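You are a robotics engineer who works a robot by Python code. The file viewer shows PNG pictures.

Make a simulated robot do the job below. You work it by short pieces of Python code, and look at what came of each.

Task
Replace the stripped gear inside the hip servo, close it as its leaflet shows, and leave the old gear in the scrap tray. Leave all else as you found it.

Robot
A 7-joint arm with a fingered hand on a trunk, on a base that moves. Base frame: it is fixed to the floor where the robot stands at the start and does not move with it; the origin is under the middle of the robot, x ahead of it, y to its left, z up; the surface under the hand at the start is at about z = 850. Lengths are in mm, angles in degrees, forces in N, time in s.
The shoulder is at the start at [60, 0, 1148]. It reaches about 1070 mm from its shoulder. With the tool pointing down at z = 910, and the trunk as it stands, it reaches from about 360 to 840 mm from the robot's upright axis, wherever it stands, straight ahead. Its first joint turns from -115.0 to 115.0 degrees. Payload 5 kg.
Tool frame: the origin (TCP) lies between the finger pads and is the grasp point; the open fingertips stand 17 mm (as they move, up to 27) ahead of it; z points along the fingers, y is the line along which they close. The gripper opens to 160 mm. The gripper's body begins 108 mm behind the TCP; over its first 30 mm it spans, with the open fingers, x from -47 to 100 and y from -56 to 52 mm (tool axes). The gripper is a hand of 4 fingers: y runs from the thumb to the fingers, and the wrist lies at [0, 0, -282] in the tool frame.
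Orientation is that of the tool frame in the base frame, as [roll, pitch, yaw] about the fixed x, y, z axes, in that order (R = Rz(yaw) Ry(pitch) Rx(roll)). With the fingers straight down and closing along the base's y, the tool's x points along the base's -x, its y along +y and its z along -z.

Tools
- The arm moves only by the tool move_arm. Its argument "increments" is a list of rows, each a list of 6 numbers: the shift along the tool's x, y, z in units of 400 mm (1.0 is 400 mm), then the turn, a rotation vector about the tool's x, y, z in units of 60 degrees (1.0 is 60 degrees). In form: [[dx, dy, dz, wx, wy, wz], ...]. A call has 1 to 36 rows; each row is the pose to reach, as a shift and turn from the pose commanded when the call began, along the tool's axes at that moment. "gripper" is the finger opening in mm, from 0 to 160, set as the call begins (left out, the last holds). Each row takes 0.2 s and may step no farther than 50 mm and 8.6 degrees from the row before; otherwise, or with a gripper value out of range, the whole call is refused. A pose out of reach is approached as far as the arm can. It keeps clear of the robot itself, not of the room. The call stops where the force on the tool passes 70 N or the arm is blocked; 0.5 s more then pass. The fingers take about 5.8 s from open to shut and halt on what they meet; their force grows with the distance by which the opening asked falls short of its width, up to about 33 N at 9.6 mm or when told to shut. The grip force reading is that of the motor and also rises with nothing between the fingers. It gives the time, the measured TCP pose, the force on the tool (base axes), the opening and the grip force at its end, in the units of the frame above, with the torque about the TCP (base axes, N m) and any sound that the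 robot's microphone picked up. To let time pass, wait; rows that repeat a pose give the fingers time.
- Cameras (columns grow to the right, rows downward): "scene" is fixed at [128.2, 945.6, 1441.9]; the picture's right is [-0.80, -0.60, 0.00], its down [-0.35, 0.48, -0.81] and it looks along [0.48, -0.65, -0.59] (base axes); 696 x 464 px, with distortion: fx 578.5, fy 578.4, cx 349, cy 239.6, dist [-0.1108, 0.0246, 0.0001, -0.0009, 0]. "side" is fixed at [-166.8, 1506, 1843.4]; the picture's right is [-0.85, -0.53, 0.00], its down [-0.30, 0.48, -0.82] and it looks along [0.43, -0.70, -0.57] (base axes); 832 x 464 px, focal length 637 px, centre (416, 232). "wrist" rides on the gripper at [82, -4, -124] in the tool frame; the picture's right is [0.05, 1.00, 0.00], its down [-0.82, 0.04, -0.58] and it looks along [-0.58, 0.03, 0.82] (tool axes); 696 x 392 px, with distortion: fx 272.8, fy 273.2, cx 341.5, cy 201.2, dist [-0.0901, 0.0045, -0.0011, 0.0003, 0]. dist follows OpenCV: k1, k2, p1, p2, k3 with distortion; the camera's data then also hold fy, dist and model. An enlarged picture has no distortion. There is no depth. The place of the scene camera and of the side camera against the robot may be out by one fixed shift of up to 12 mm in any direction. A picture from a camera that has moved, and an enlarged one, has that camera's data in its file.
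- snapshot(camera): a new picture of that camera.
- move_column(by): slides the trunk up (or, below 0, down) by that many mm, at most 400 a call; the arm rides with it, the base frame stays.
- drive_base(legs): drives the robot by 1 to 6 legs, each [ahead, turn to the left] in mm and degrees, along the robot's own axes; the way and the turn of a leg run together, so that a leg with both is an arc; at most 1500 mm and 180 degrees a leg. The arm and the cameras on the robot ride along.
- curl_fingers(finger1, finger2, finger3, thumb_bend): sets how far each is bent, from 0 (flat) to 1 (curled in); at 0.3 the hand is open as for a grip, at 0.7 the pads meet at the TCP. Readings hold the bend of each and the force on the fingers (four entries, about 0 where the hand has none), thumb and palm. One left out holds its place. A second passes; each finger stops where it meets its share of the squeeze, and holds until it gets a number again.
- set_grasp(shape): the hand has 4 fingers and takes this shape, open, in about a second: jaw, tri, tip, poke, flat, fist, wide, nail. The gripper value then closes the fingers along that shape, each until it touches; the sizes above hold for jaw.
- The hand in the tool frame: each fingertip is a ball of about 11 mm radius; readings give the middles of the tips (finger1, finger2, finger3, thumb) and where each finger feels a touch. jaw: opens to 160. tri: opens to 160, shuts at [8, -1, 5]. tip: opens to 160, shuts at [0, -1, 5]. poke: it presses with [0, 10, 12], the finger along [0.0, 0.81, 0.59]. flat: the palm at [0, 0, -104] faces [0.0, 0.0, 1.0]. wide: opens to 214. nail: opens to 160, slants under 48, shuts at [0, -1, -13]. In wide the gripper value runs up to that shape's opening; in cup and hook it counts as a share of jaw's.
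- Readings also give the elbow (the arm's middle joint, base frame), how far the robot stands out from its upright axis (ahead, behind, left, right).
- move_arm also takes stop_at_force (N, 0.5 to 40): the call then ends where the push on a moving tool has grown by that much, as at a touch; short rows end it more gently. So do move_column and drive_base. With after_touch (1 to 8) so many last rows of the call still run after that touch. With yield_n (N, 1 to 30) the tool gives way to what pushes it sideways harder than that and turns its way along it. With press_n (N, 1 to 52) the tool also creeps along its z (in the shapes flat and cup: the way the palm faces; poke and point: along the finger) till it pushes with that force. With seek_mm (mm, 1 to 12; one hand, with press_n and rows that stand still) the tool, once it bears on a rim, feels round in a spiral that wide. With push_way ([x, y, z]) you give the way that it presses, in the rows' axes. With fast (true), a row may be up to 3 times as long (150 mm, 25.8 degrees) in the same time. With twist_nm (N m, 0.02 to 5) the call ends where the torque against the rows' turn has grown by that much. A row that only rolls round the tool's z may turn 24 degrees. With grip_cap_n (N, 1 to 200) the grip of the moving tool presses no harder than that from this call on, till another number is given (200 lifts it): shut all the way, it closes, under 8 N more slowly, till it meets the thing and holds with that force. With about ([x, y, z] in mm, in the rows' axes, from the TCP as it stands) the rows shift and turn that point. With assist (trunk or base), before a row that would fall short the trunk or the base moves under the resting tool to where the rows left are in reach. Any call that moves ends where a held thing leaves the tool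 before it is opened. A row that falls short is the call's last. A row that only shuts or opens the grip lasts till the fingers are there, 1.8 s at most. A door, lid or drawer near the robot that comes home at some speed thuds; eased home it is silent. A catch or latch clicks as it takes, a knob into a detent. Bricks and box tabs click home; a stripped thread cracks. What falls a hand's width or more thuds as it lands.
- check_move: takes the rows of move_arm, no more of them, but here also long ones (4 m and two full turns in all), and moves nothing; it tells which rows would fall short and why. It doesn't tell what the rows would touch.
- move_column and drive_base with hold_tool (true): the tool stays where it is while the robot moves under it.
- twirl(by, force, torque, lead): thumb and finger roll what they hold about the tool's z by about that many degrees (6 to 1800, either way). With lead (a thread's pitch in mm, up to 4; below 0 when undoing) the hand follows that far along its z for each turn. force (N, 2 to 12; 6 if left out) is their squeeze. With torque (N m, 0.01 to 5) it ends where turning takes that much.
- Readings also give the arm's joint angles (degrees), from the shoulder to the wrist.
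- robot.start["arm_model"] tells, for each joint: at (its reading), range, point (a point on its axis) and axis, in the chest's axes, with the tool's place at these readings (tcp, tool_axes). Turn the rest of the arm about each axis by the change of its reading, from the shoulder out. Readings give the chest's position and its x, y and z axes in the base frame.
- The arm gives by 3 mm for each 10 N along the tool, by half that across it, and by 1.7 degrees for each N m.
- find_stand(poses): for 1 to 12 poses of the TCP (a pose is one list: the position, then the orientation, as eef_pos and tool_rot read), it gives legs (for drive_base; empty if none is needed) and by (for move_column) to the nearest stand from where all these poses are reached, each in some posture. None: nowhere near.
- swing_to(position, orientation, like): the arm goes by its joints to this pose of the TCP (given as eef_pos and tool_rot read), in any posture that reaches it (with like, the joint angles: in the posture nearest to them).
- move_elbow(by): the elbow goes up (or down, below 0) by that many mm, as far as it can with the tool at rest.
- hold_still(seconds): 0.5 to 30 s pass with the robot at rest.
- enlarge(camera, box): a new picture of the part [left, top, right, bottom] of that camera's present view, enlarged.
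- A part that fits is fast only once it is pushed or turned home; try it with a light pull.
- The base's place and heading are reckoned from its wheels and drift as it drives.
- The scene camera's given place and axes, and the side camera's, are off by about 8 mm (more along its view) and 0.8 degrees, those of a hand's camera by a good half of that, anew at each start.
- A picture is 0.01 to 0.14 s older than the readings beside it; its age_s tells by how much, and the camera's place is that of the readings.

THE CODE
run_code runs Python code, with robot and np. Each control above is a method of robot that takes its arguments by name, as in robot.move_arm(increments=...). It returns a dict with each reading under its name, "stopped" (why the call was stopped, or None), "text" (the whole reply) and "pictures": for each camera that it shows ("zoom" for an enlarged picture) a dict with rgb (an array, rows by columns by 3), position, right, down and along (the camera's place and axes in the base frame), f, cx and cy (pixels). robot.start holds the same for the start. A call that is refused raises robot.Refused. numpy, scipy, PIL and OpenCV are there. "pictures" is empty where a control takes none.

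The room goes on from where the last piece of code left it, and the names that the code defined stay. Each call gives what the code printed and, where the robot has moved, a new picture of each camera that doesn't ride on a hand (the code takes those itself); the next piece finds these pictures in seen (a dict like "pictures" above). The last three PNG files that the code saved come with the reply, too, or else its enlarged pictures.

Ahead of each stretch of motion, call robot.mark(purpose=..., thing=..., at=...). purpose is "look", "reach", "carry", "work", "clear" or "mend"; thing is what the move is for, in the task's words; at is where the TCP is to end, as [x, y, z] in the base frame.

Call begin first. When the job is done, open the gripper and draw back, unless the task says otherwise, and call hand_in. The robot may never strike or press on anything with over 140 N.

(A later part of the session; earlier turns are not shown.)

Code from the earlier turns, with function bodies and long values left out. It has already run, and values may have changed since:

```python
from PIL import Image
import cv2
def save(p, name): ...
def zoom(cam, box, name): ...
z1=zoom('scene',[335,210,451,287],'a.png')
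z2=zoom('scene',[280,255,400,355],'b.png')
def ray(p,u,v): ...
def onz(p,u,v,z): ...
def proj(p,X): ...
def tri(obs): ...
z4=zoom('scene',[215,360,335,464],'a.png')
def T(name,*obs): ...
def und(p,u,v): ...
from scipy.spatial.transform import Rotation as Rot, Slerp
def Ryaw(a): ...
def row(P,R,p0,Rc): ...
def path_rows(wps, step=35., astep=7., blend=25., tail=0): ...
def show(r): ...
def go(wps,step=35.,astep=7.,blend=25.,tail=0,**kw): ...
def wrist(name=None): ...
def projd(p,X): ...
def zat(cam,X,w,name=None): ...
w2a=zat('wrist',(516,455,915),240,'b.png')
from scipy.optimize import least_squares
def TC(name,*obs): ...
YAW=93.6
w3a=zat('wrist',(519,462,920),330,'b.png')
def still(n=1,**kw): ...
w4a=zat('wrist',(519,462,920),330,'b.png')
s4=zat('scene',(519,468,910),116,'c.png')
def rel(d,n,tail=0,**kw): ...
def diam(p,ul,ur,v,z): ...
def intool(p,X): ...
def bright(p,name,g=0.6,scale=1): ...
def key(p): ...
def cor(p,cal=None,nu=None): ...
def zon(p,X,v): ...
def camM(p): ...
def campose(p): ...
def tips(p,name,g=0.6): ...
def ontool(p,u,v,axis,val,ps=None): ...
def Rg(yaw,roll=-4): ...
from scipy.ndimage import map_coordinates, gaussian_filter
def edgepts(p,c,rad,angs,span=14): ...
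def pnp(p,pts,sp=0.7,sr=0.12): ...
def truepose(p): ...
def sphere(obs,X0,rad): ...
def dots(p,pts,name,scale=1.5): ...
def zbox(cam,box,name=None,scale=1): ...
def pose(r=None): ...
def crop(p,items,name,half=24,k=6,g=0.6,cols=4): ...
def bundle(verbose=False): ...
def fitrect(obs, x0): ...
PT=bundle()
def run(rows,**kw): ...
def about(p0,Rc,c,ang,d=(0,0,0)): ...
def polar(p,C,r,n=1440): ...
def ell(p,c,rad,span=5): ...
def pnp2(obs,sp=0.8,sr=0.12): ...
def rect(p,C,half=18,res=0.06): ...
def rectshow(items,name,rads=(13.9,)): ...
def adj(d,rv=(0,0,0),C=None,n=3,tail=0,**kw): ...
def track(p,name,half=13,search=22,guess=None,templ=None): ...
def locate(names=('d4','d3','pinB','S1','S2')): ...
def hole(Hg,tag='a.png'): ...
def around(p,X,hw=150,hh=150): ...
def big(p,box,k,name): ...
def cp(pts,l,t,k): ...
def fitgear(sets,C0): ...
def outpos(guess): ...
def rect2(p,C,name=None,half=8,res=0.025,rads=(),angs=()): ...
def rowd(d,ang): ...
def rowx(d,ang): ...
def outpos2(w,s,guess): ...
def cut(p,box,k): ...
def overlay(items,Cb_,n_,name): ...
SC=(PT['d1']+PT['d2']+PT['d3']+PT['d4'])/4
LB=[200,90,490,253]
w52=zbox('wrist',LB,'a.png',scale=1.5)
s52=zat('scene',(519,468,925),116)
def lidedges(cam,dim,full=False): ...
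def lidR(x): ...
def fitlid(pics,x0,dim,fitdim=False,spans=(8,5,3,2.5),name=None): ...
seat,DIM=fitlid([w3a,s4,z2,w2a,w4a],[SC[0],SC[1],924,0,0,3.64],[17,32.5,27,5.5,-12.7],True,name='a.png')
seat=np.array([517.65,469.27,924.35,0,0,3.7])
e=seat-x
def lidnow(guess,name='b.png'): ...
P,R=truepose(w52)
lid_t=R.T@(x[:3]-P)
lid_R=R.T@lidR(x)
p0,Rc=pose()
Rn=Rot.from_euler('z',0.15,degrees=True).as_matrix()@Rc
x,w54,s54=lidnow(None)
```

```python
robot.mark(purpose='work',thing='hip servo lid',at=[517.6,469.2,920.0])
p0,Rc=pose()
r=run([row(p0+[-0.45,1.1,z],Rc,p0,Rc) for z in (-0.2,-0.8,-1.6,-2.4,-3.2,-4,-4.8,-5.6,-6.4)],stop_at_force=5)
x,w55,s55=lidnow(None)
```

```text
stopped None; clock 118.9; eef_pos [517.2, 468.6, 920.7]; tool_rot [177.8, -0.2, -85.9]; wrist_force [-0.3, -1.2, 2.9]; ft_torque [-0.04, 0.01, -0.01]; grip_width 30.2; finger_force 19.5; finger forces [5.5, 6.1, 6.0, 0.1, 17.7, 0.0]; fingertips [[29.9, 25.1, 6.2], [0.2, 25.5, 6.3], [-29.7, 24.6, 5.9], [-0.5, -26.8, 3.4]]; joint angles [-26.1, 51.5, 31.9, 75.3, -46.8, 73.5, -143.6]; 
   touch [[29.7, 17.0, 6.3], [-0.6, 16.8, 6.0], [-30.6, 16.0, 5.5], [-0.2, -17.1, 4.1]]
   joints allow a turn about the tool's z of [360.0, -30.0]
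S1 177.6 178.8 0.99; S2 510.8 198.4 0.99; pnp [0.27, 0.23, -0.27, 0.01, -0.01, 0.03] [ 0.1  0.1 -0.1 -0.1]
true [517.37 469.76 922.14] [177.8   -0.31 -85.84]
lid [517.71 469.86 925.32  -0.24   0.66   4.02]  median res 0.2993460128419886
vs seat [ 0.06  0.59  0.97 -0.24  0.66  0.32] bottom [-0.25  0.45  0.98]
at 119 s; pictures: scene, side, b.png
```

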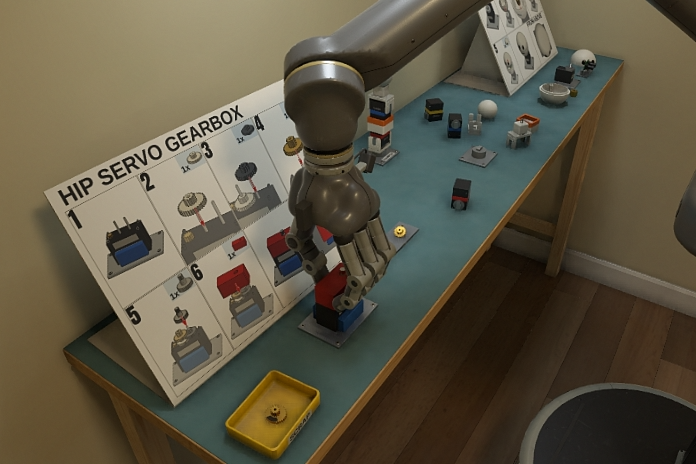

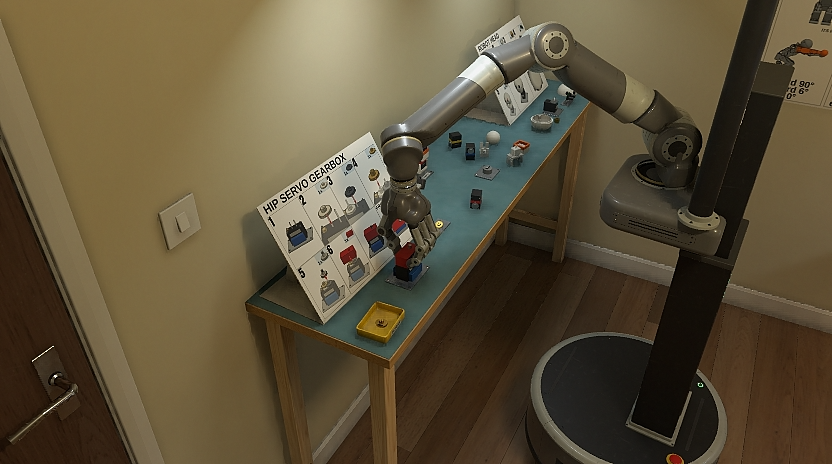

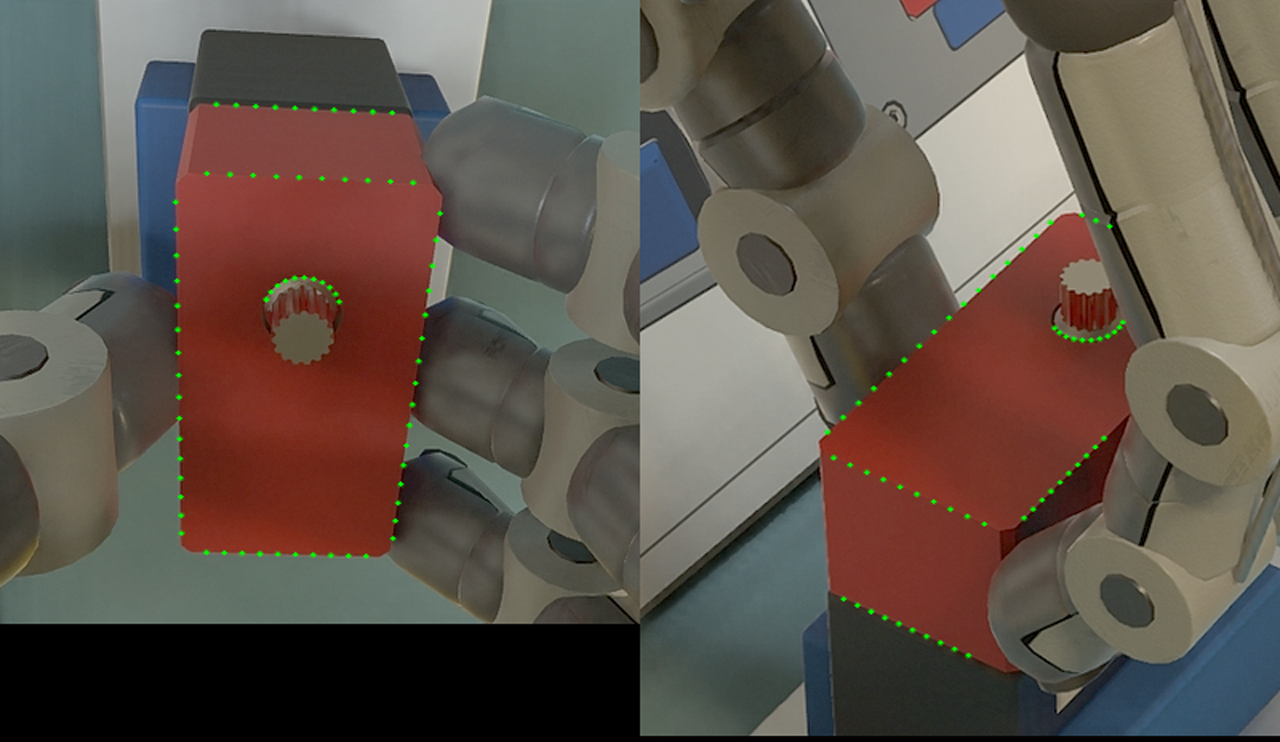

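```python
p0,Rc=pose()
r=run([row(p0+[0.05,-0.4,z],Rc,p0,Rc) for z in (-0.6,-1.3,-2,-2.7,-3.4,-4.1,-4.8,-5.5)],stop_at_force=14)
x,w56,s56=lidnow(None)
```

```text
stopped None; clock 120.8; eef_pos [517.9, 467.5, 919.6]; tool_rot [178.1, -0.1, -85.9]; wrist_force [0.2, -1.5, 13.3]; ft_torque [-0.01, -0.05, -0.01]; grip_width 30.3; finger_force 20.8; finger forces [6.2, 6.7, 6.9, 0.1, 19.1, 0.1]; fingertips [[29.9, 25.1, 6.2], [0.2, 25.5, 6.3], [-29.7, 24.6, 5.9], [-0.5, -26.8, 3.4]]; joint angles [-26.1, 51.6, 31.9, 75.4, -46.8, 73.0, -143.4]; 
   touch [[29.6, 16.8, 4.9], [-0.1, 17.2, 6.0], [-30.0, 16.4, 5.9], [-0.1, -17.1, 4.5]]
   joints allow a turn about the tool's z of [360.0, -30.0]
   heard snap
S1 171.2 170.4 1.0; S2 507.6 190.2 0.99; pnp [-0.59, 1.09, -0.72, 0.04, 0.01, -0.01] [ 0.3  0.  -0.3  0. ]
true [517.72 469.29 920.94] [177.92  -0.16 -85.82]
lid [517.83 469.5  924.35  -0.15   0.26   4.  ]  median res 0.40581461249828527
vs seat [ 0.18  0.23  0.   -0.15  0.26  0.3 ] bottom [0.06 0.15 0.  ]
at 121 s; pictures: scene, side, b.png
```

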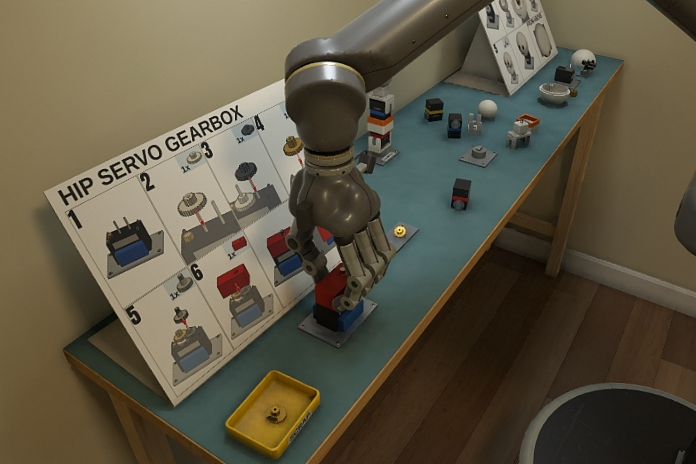

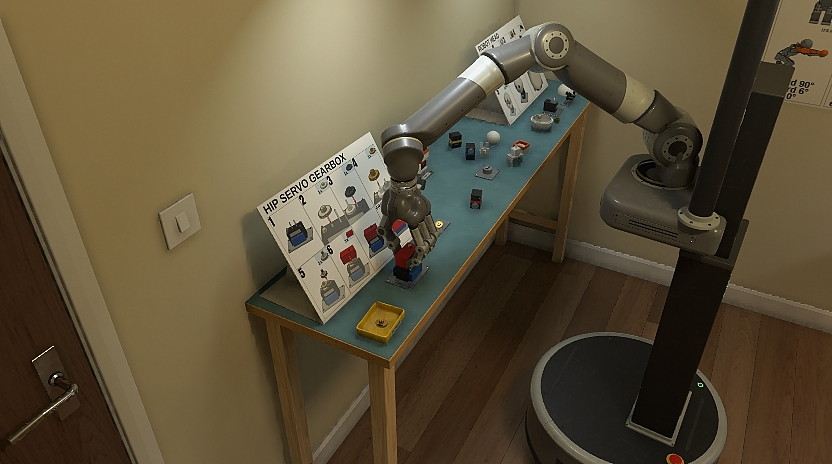

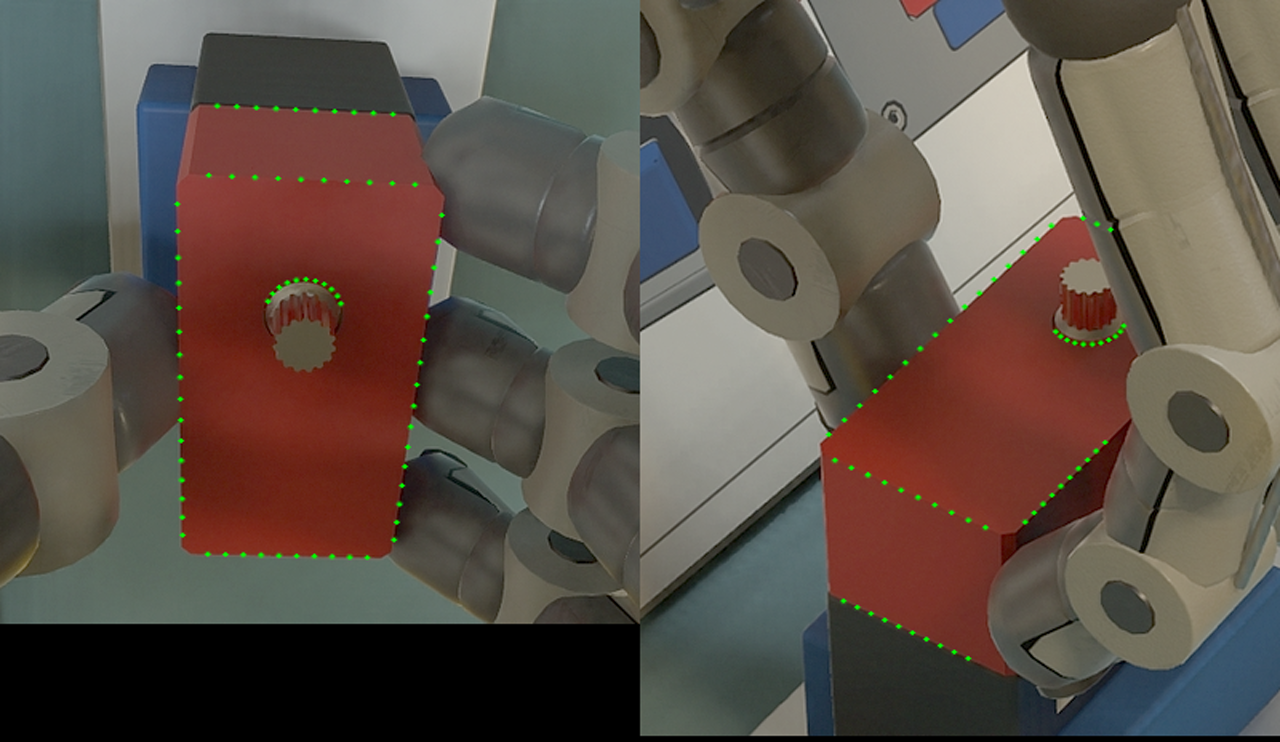

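```python
r=rel([0,0.1,5.4],4,tail=3)
x,w57,s57=lidnow(seat)
```

```text
stopped None; clock 122.3; eef_pos [517.8, 467.5, 920.1]; tool_rot [177.9, -0.3, -86.0]; wrist_force [1.0, -2.0, -0.1]; ft_torque [0.05, -0.08, 0.0]; grip_width 30.4; finger_force 20.5; finger forces [5.7, 6.2, 6.0, 0.0, 18.4, 0.1]; fingertips [[29.9, 25.1, 6.2], [0.2, 25.5, 6.3], [-29.7, 24.6, 5.9], [-0.5, -26.8, 3.4]]; joint angles [-26.2, 51.5, 31.8, 75.4, -46.8, 73.3, -143.4]; 
   mean force [0.61, -2.16, 1.09]
   touch [[29.3, 17.0, 4.8], [0.7, 17.6, 6.0], [-29.0, 15.7, 5.1], [-0.4, -17.1, 3.8]]
   joints allow a turn about the tool's z of [360.0, -30.0]
S1 174.4 177.6 0.99; S2 509.4 197.4 0.98; pnp [0.43, -0.29, 0.95, -0.02, -0.01, -0.0] [-0.3 -0.   0.3  0.1]
true [517.5  469.48 920.69] [177.91  -0.24 -85.82]
lid [517.78 469.4  924.23  -0.17   0.21   3.9 ]  median res 0.301720826283172
vs seat [ 0.13  0.13 -0.12 -0.17  0.21  0.2 ] bottom [ 0.04  0.05 -0.12]
at 122 s; pictures: scene, side, b.png
```

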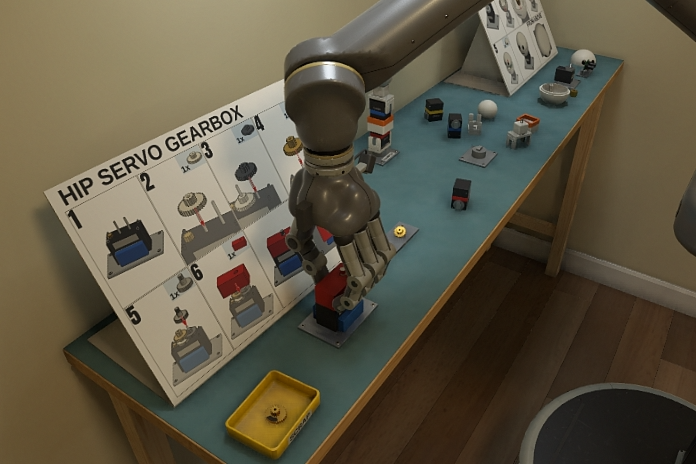

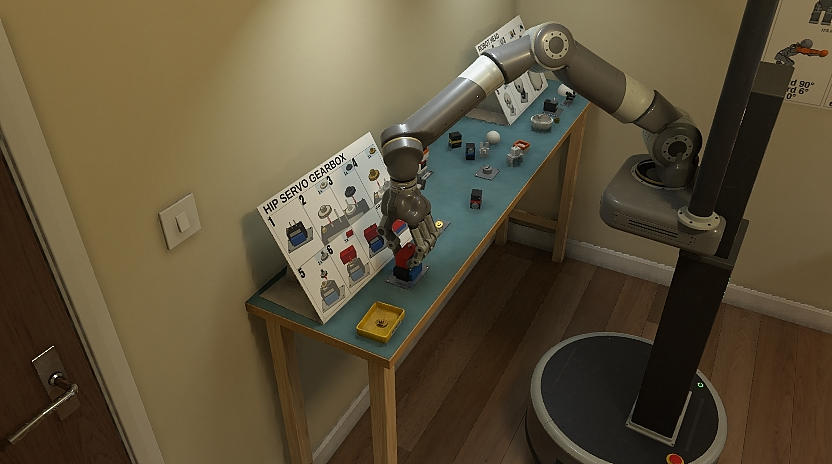

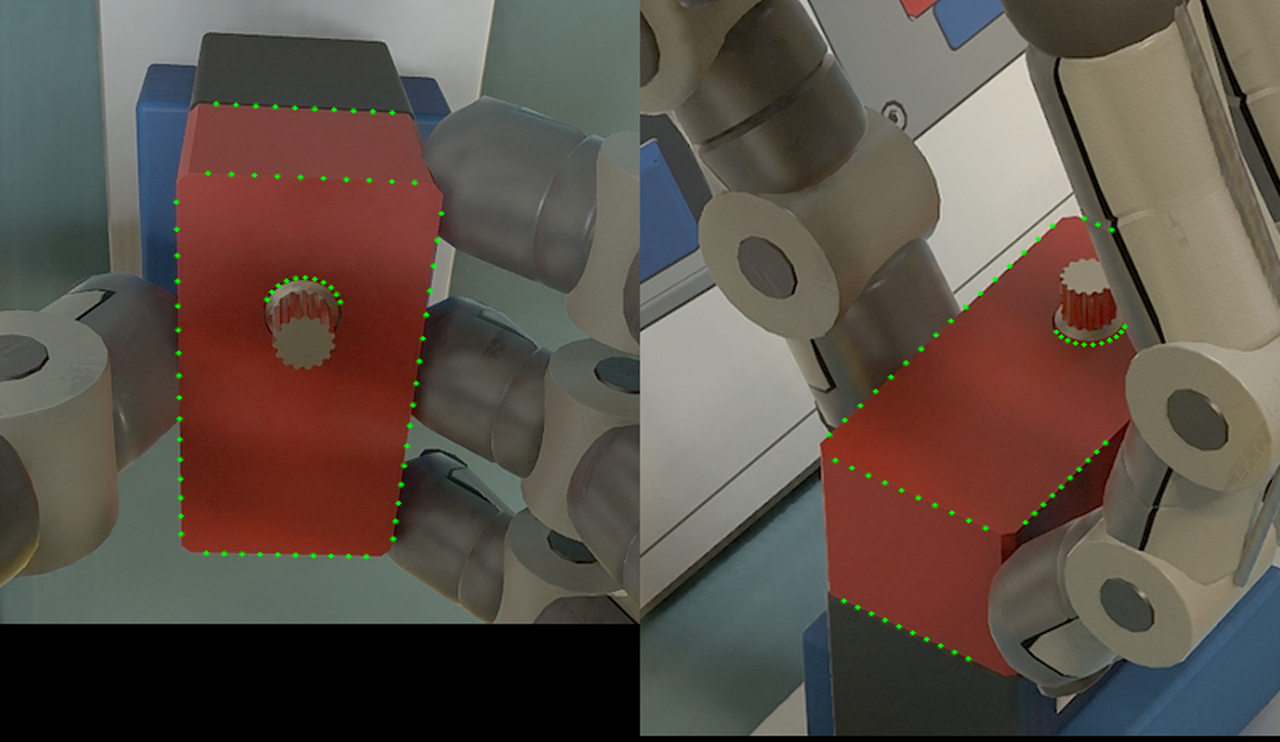

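```python
r=rel([0,-0.4,1.3],2,tail=3)
x,w58,s58=lidnow(seat)
```

```text
stopped None; clock 123.4; eef_pos [517.1, 467.9, 919.5]; tool_rot [177.9, -0.2, -86.0]; wrist_force [0.5, -1.8, -1.6]; ft_torque [0.01, -0.08, 0.0]; grip_width 30.4; finger_force 20.3; finger forces [5.5, 5.9, 6.1, 0.0, 17.4, 0.1]; fingertips [[29.9, 25.1, 6.2], [0.2, 25.5, 6.3], [-29.7, 24.6, 5.9], [-0.5, -26.8, 3.4]]; joint angles [-26.1, 51.5, 31.9, 75.5, -46.7, 73.3, -143.5]; 
   mean force [0.05, -1.09, -1.88]
   touch [[29.5, 17.2, 5.1], [-0.3, 16.7, 6.4], [-29.8, 16.1, 6.0], [-0.6, -17.2, 4.0]]
   joints allow a turn about the tool's z of [360.0, -30.0]
S1 174.8 181.6 0.99; S2 509.2 201.2 0.99; pnp [0.47, -0.3, 0.87, -0.02, -0.01, -0.01] [-0.3 -0.1  0.3  0.1]
true [517.55 469.49 920.73] [177.88  -0.22 -85.81]
lid [517.8  469.4  924.23  -0.12   0.16   3.94]  median res 0.30367485294996116
vs seat [ 0.15  0.13 -0.12 -0.12  0.16  0.24] bottom [ 0.08  0.07 -0.12]
at 123 s; pictures: scene, side, b.png
```

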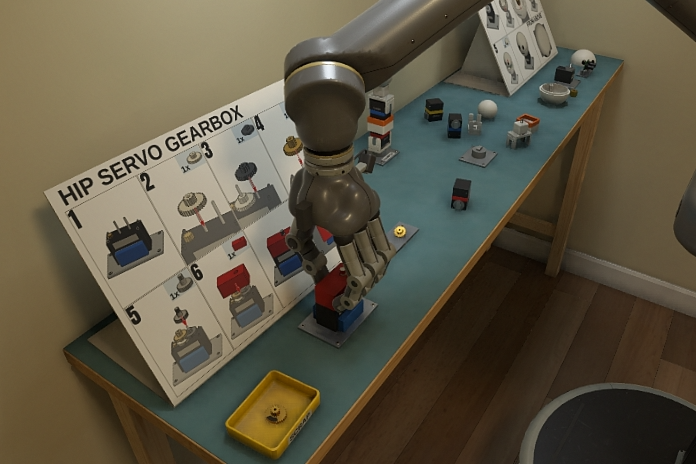

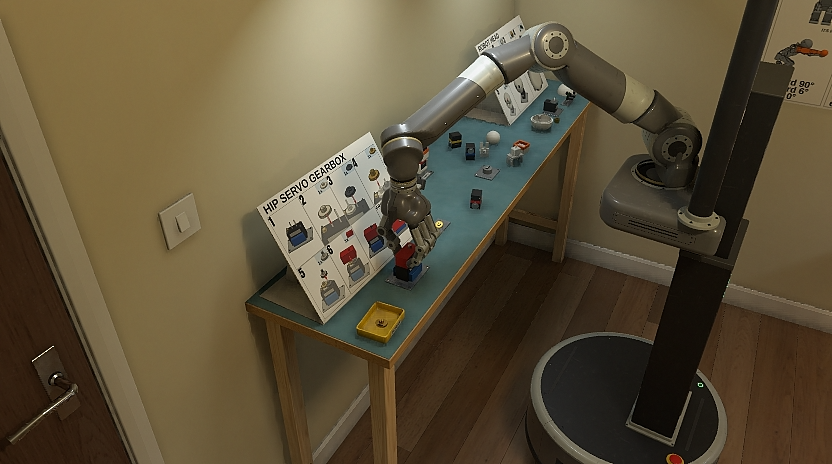

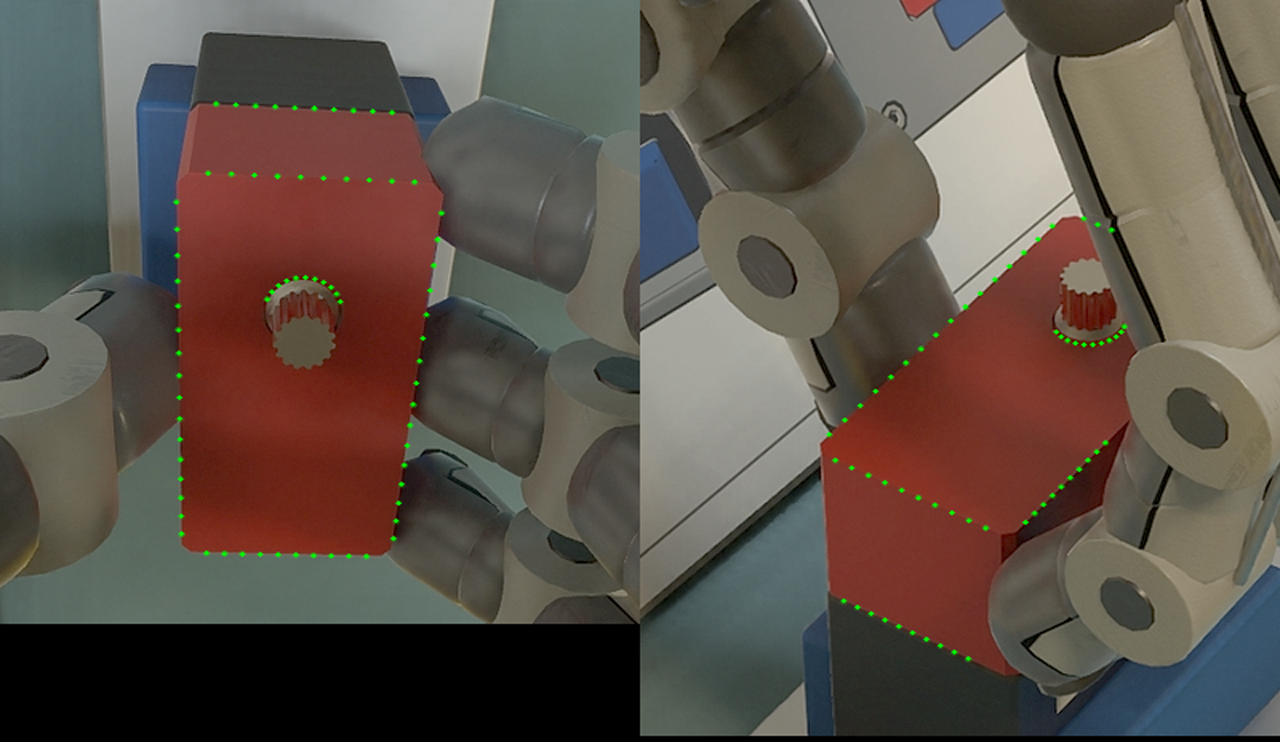

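```python
robot.mark(purpose='clear',thing='hip servo lid',at=[470,330,1080])
r=still(1,gripper=50)
p0,Rc=pose()
r=go([(p0+[0,0,75],Ryaw(YAW)),((470,330,1080),Ryaw(70))],step=30,blend=30,gripper=100)
f1=zbox('scene',[280,255,400,355]);f2=zbox('scene',[335,210,451,287]);f3=zbox('scene',[215,360,335,464])
Image.fromarray(np.hstack([z2['rgb'],f1['rgb']])).save('a.png')
Image.fromarray(np.hstack([z1['rgb'],f2['rgb']])).save('b.png')
Image.fromarray(np.hstack([z4['rgb'],f3['rgb']])).save('c.png')
```

```text
stopped None; clock 124.6; eef_pos [517.3, 467.5, 920.0]; tool_rot [177.7, -0.2, -85.9]; wrist_force [-0.3, 0.2, 0.6]; ft_torque [-0.01, 0.01, 0.02]; grip_width 48.8; finger_force 0.0; finger forces [0.0, 0.0, 0.1, 0.0, 0.0, 0.0]; fingertips [[30.0, 34.8, 6.0], [-0.4, 34.9, 6.0], [-30.5, 35.1, 6.9], [-0.6, -36.2, 3.1]]; joint angles [-26.0, 51.5, 31.9, 75.3, -46.7, 73.5, -143.7]; 
   mean force [-0.14, -0.68, -0.42]
   joints allow a turn about the tool's z of [360.0, -30.0]
10 rows
stopped None; clock 127.1; eef_pos [467.9, 329.9, 1079.0]; tool_rot [-179.9, 0.3, -110.2]; wrist_force [0.1, -1.3, 0.6]; ft_torque [-0.03, 0.0, -0.02]; grip_width 97.4; finger_force 0.0; finger forces [0.0, 0.0, 0.0, 0.1, 0.0, 0.0]; fingertips [[30.0, 59.8, 5.7], [0.4, 60.1, 6.2], [-30.0, 59.3, 6.7], [-0.1, -61.4, 4.0]]; joint angles [-11.6, 20.5, 33.7, 99.3, -33.6, 75.2, -131.6]; 
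   joints allow a turn about the tool's z of [320.0, -50.0]
at 127 s; pictures: scene, side, a.png, b.png, c.png
```

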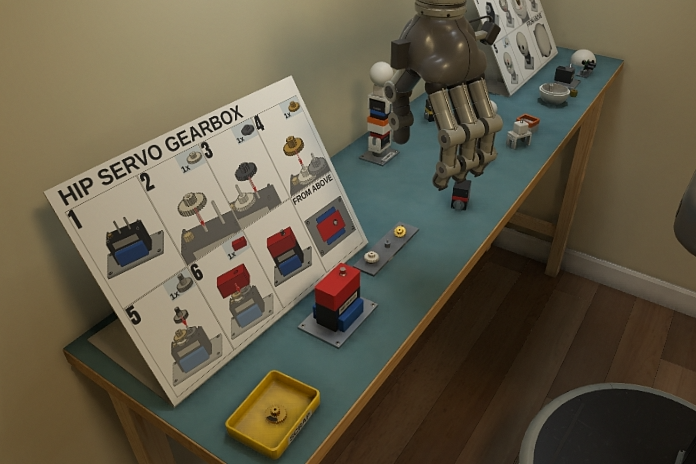

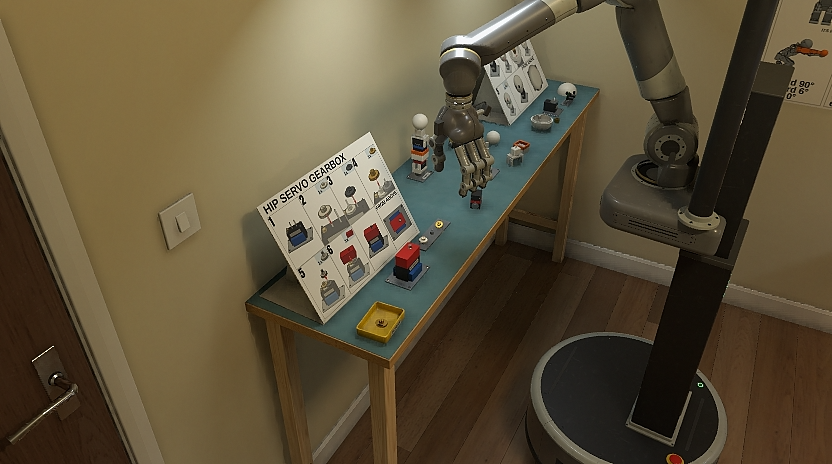

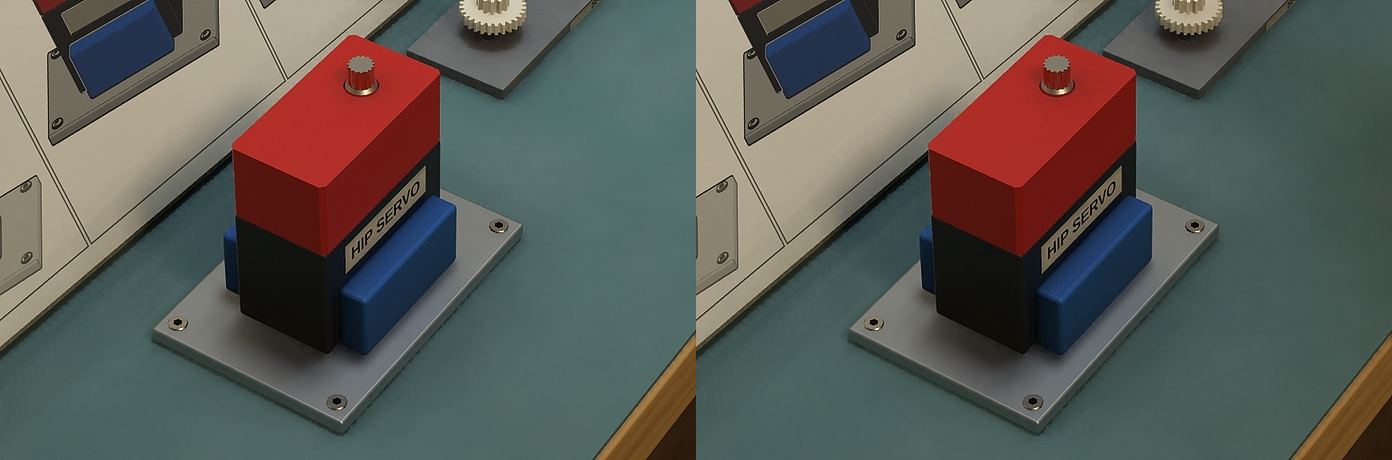

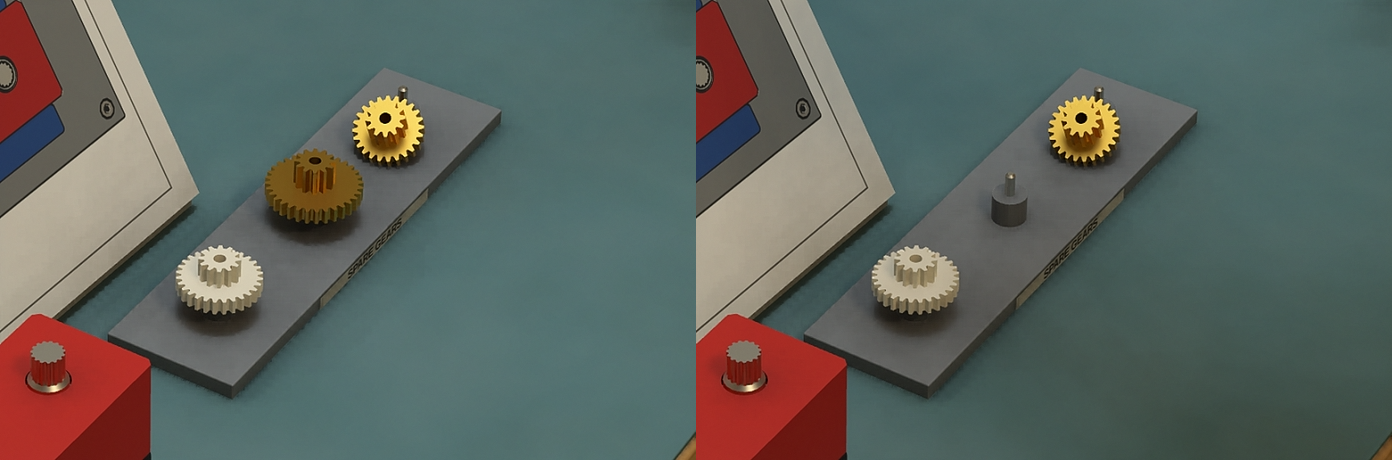

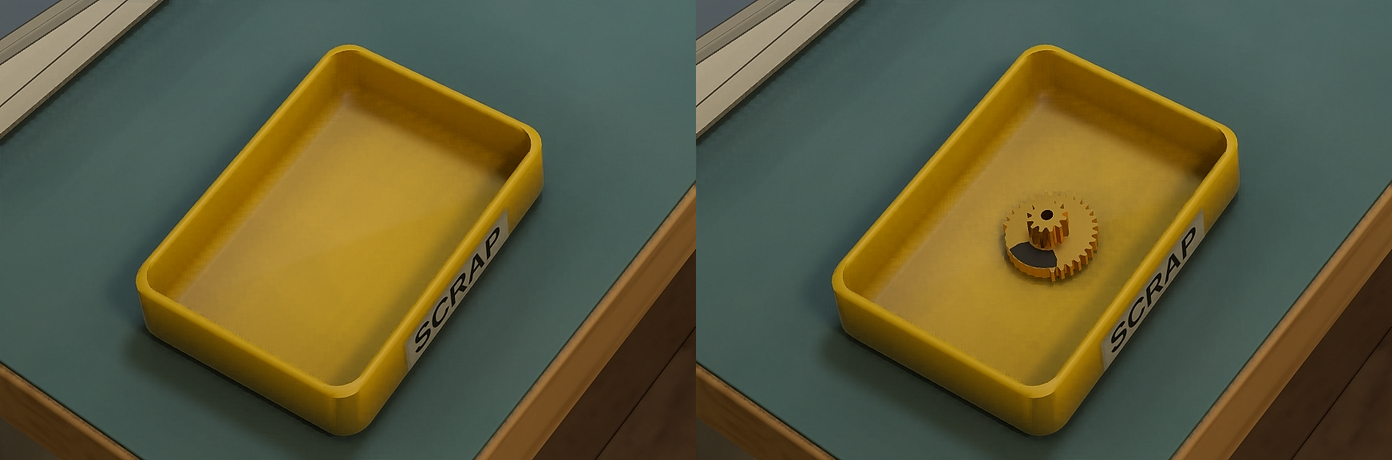

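Request:
hand_in()

```text
Handed in.
```

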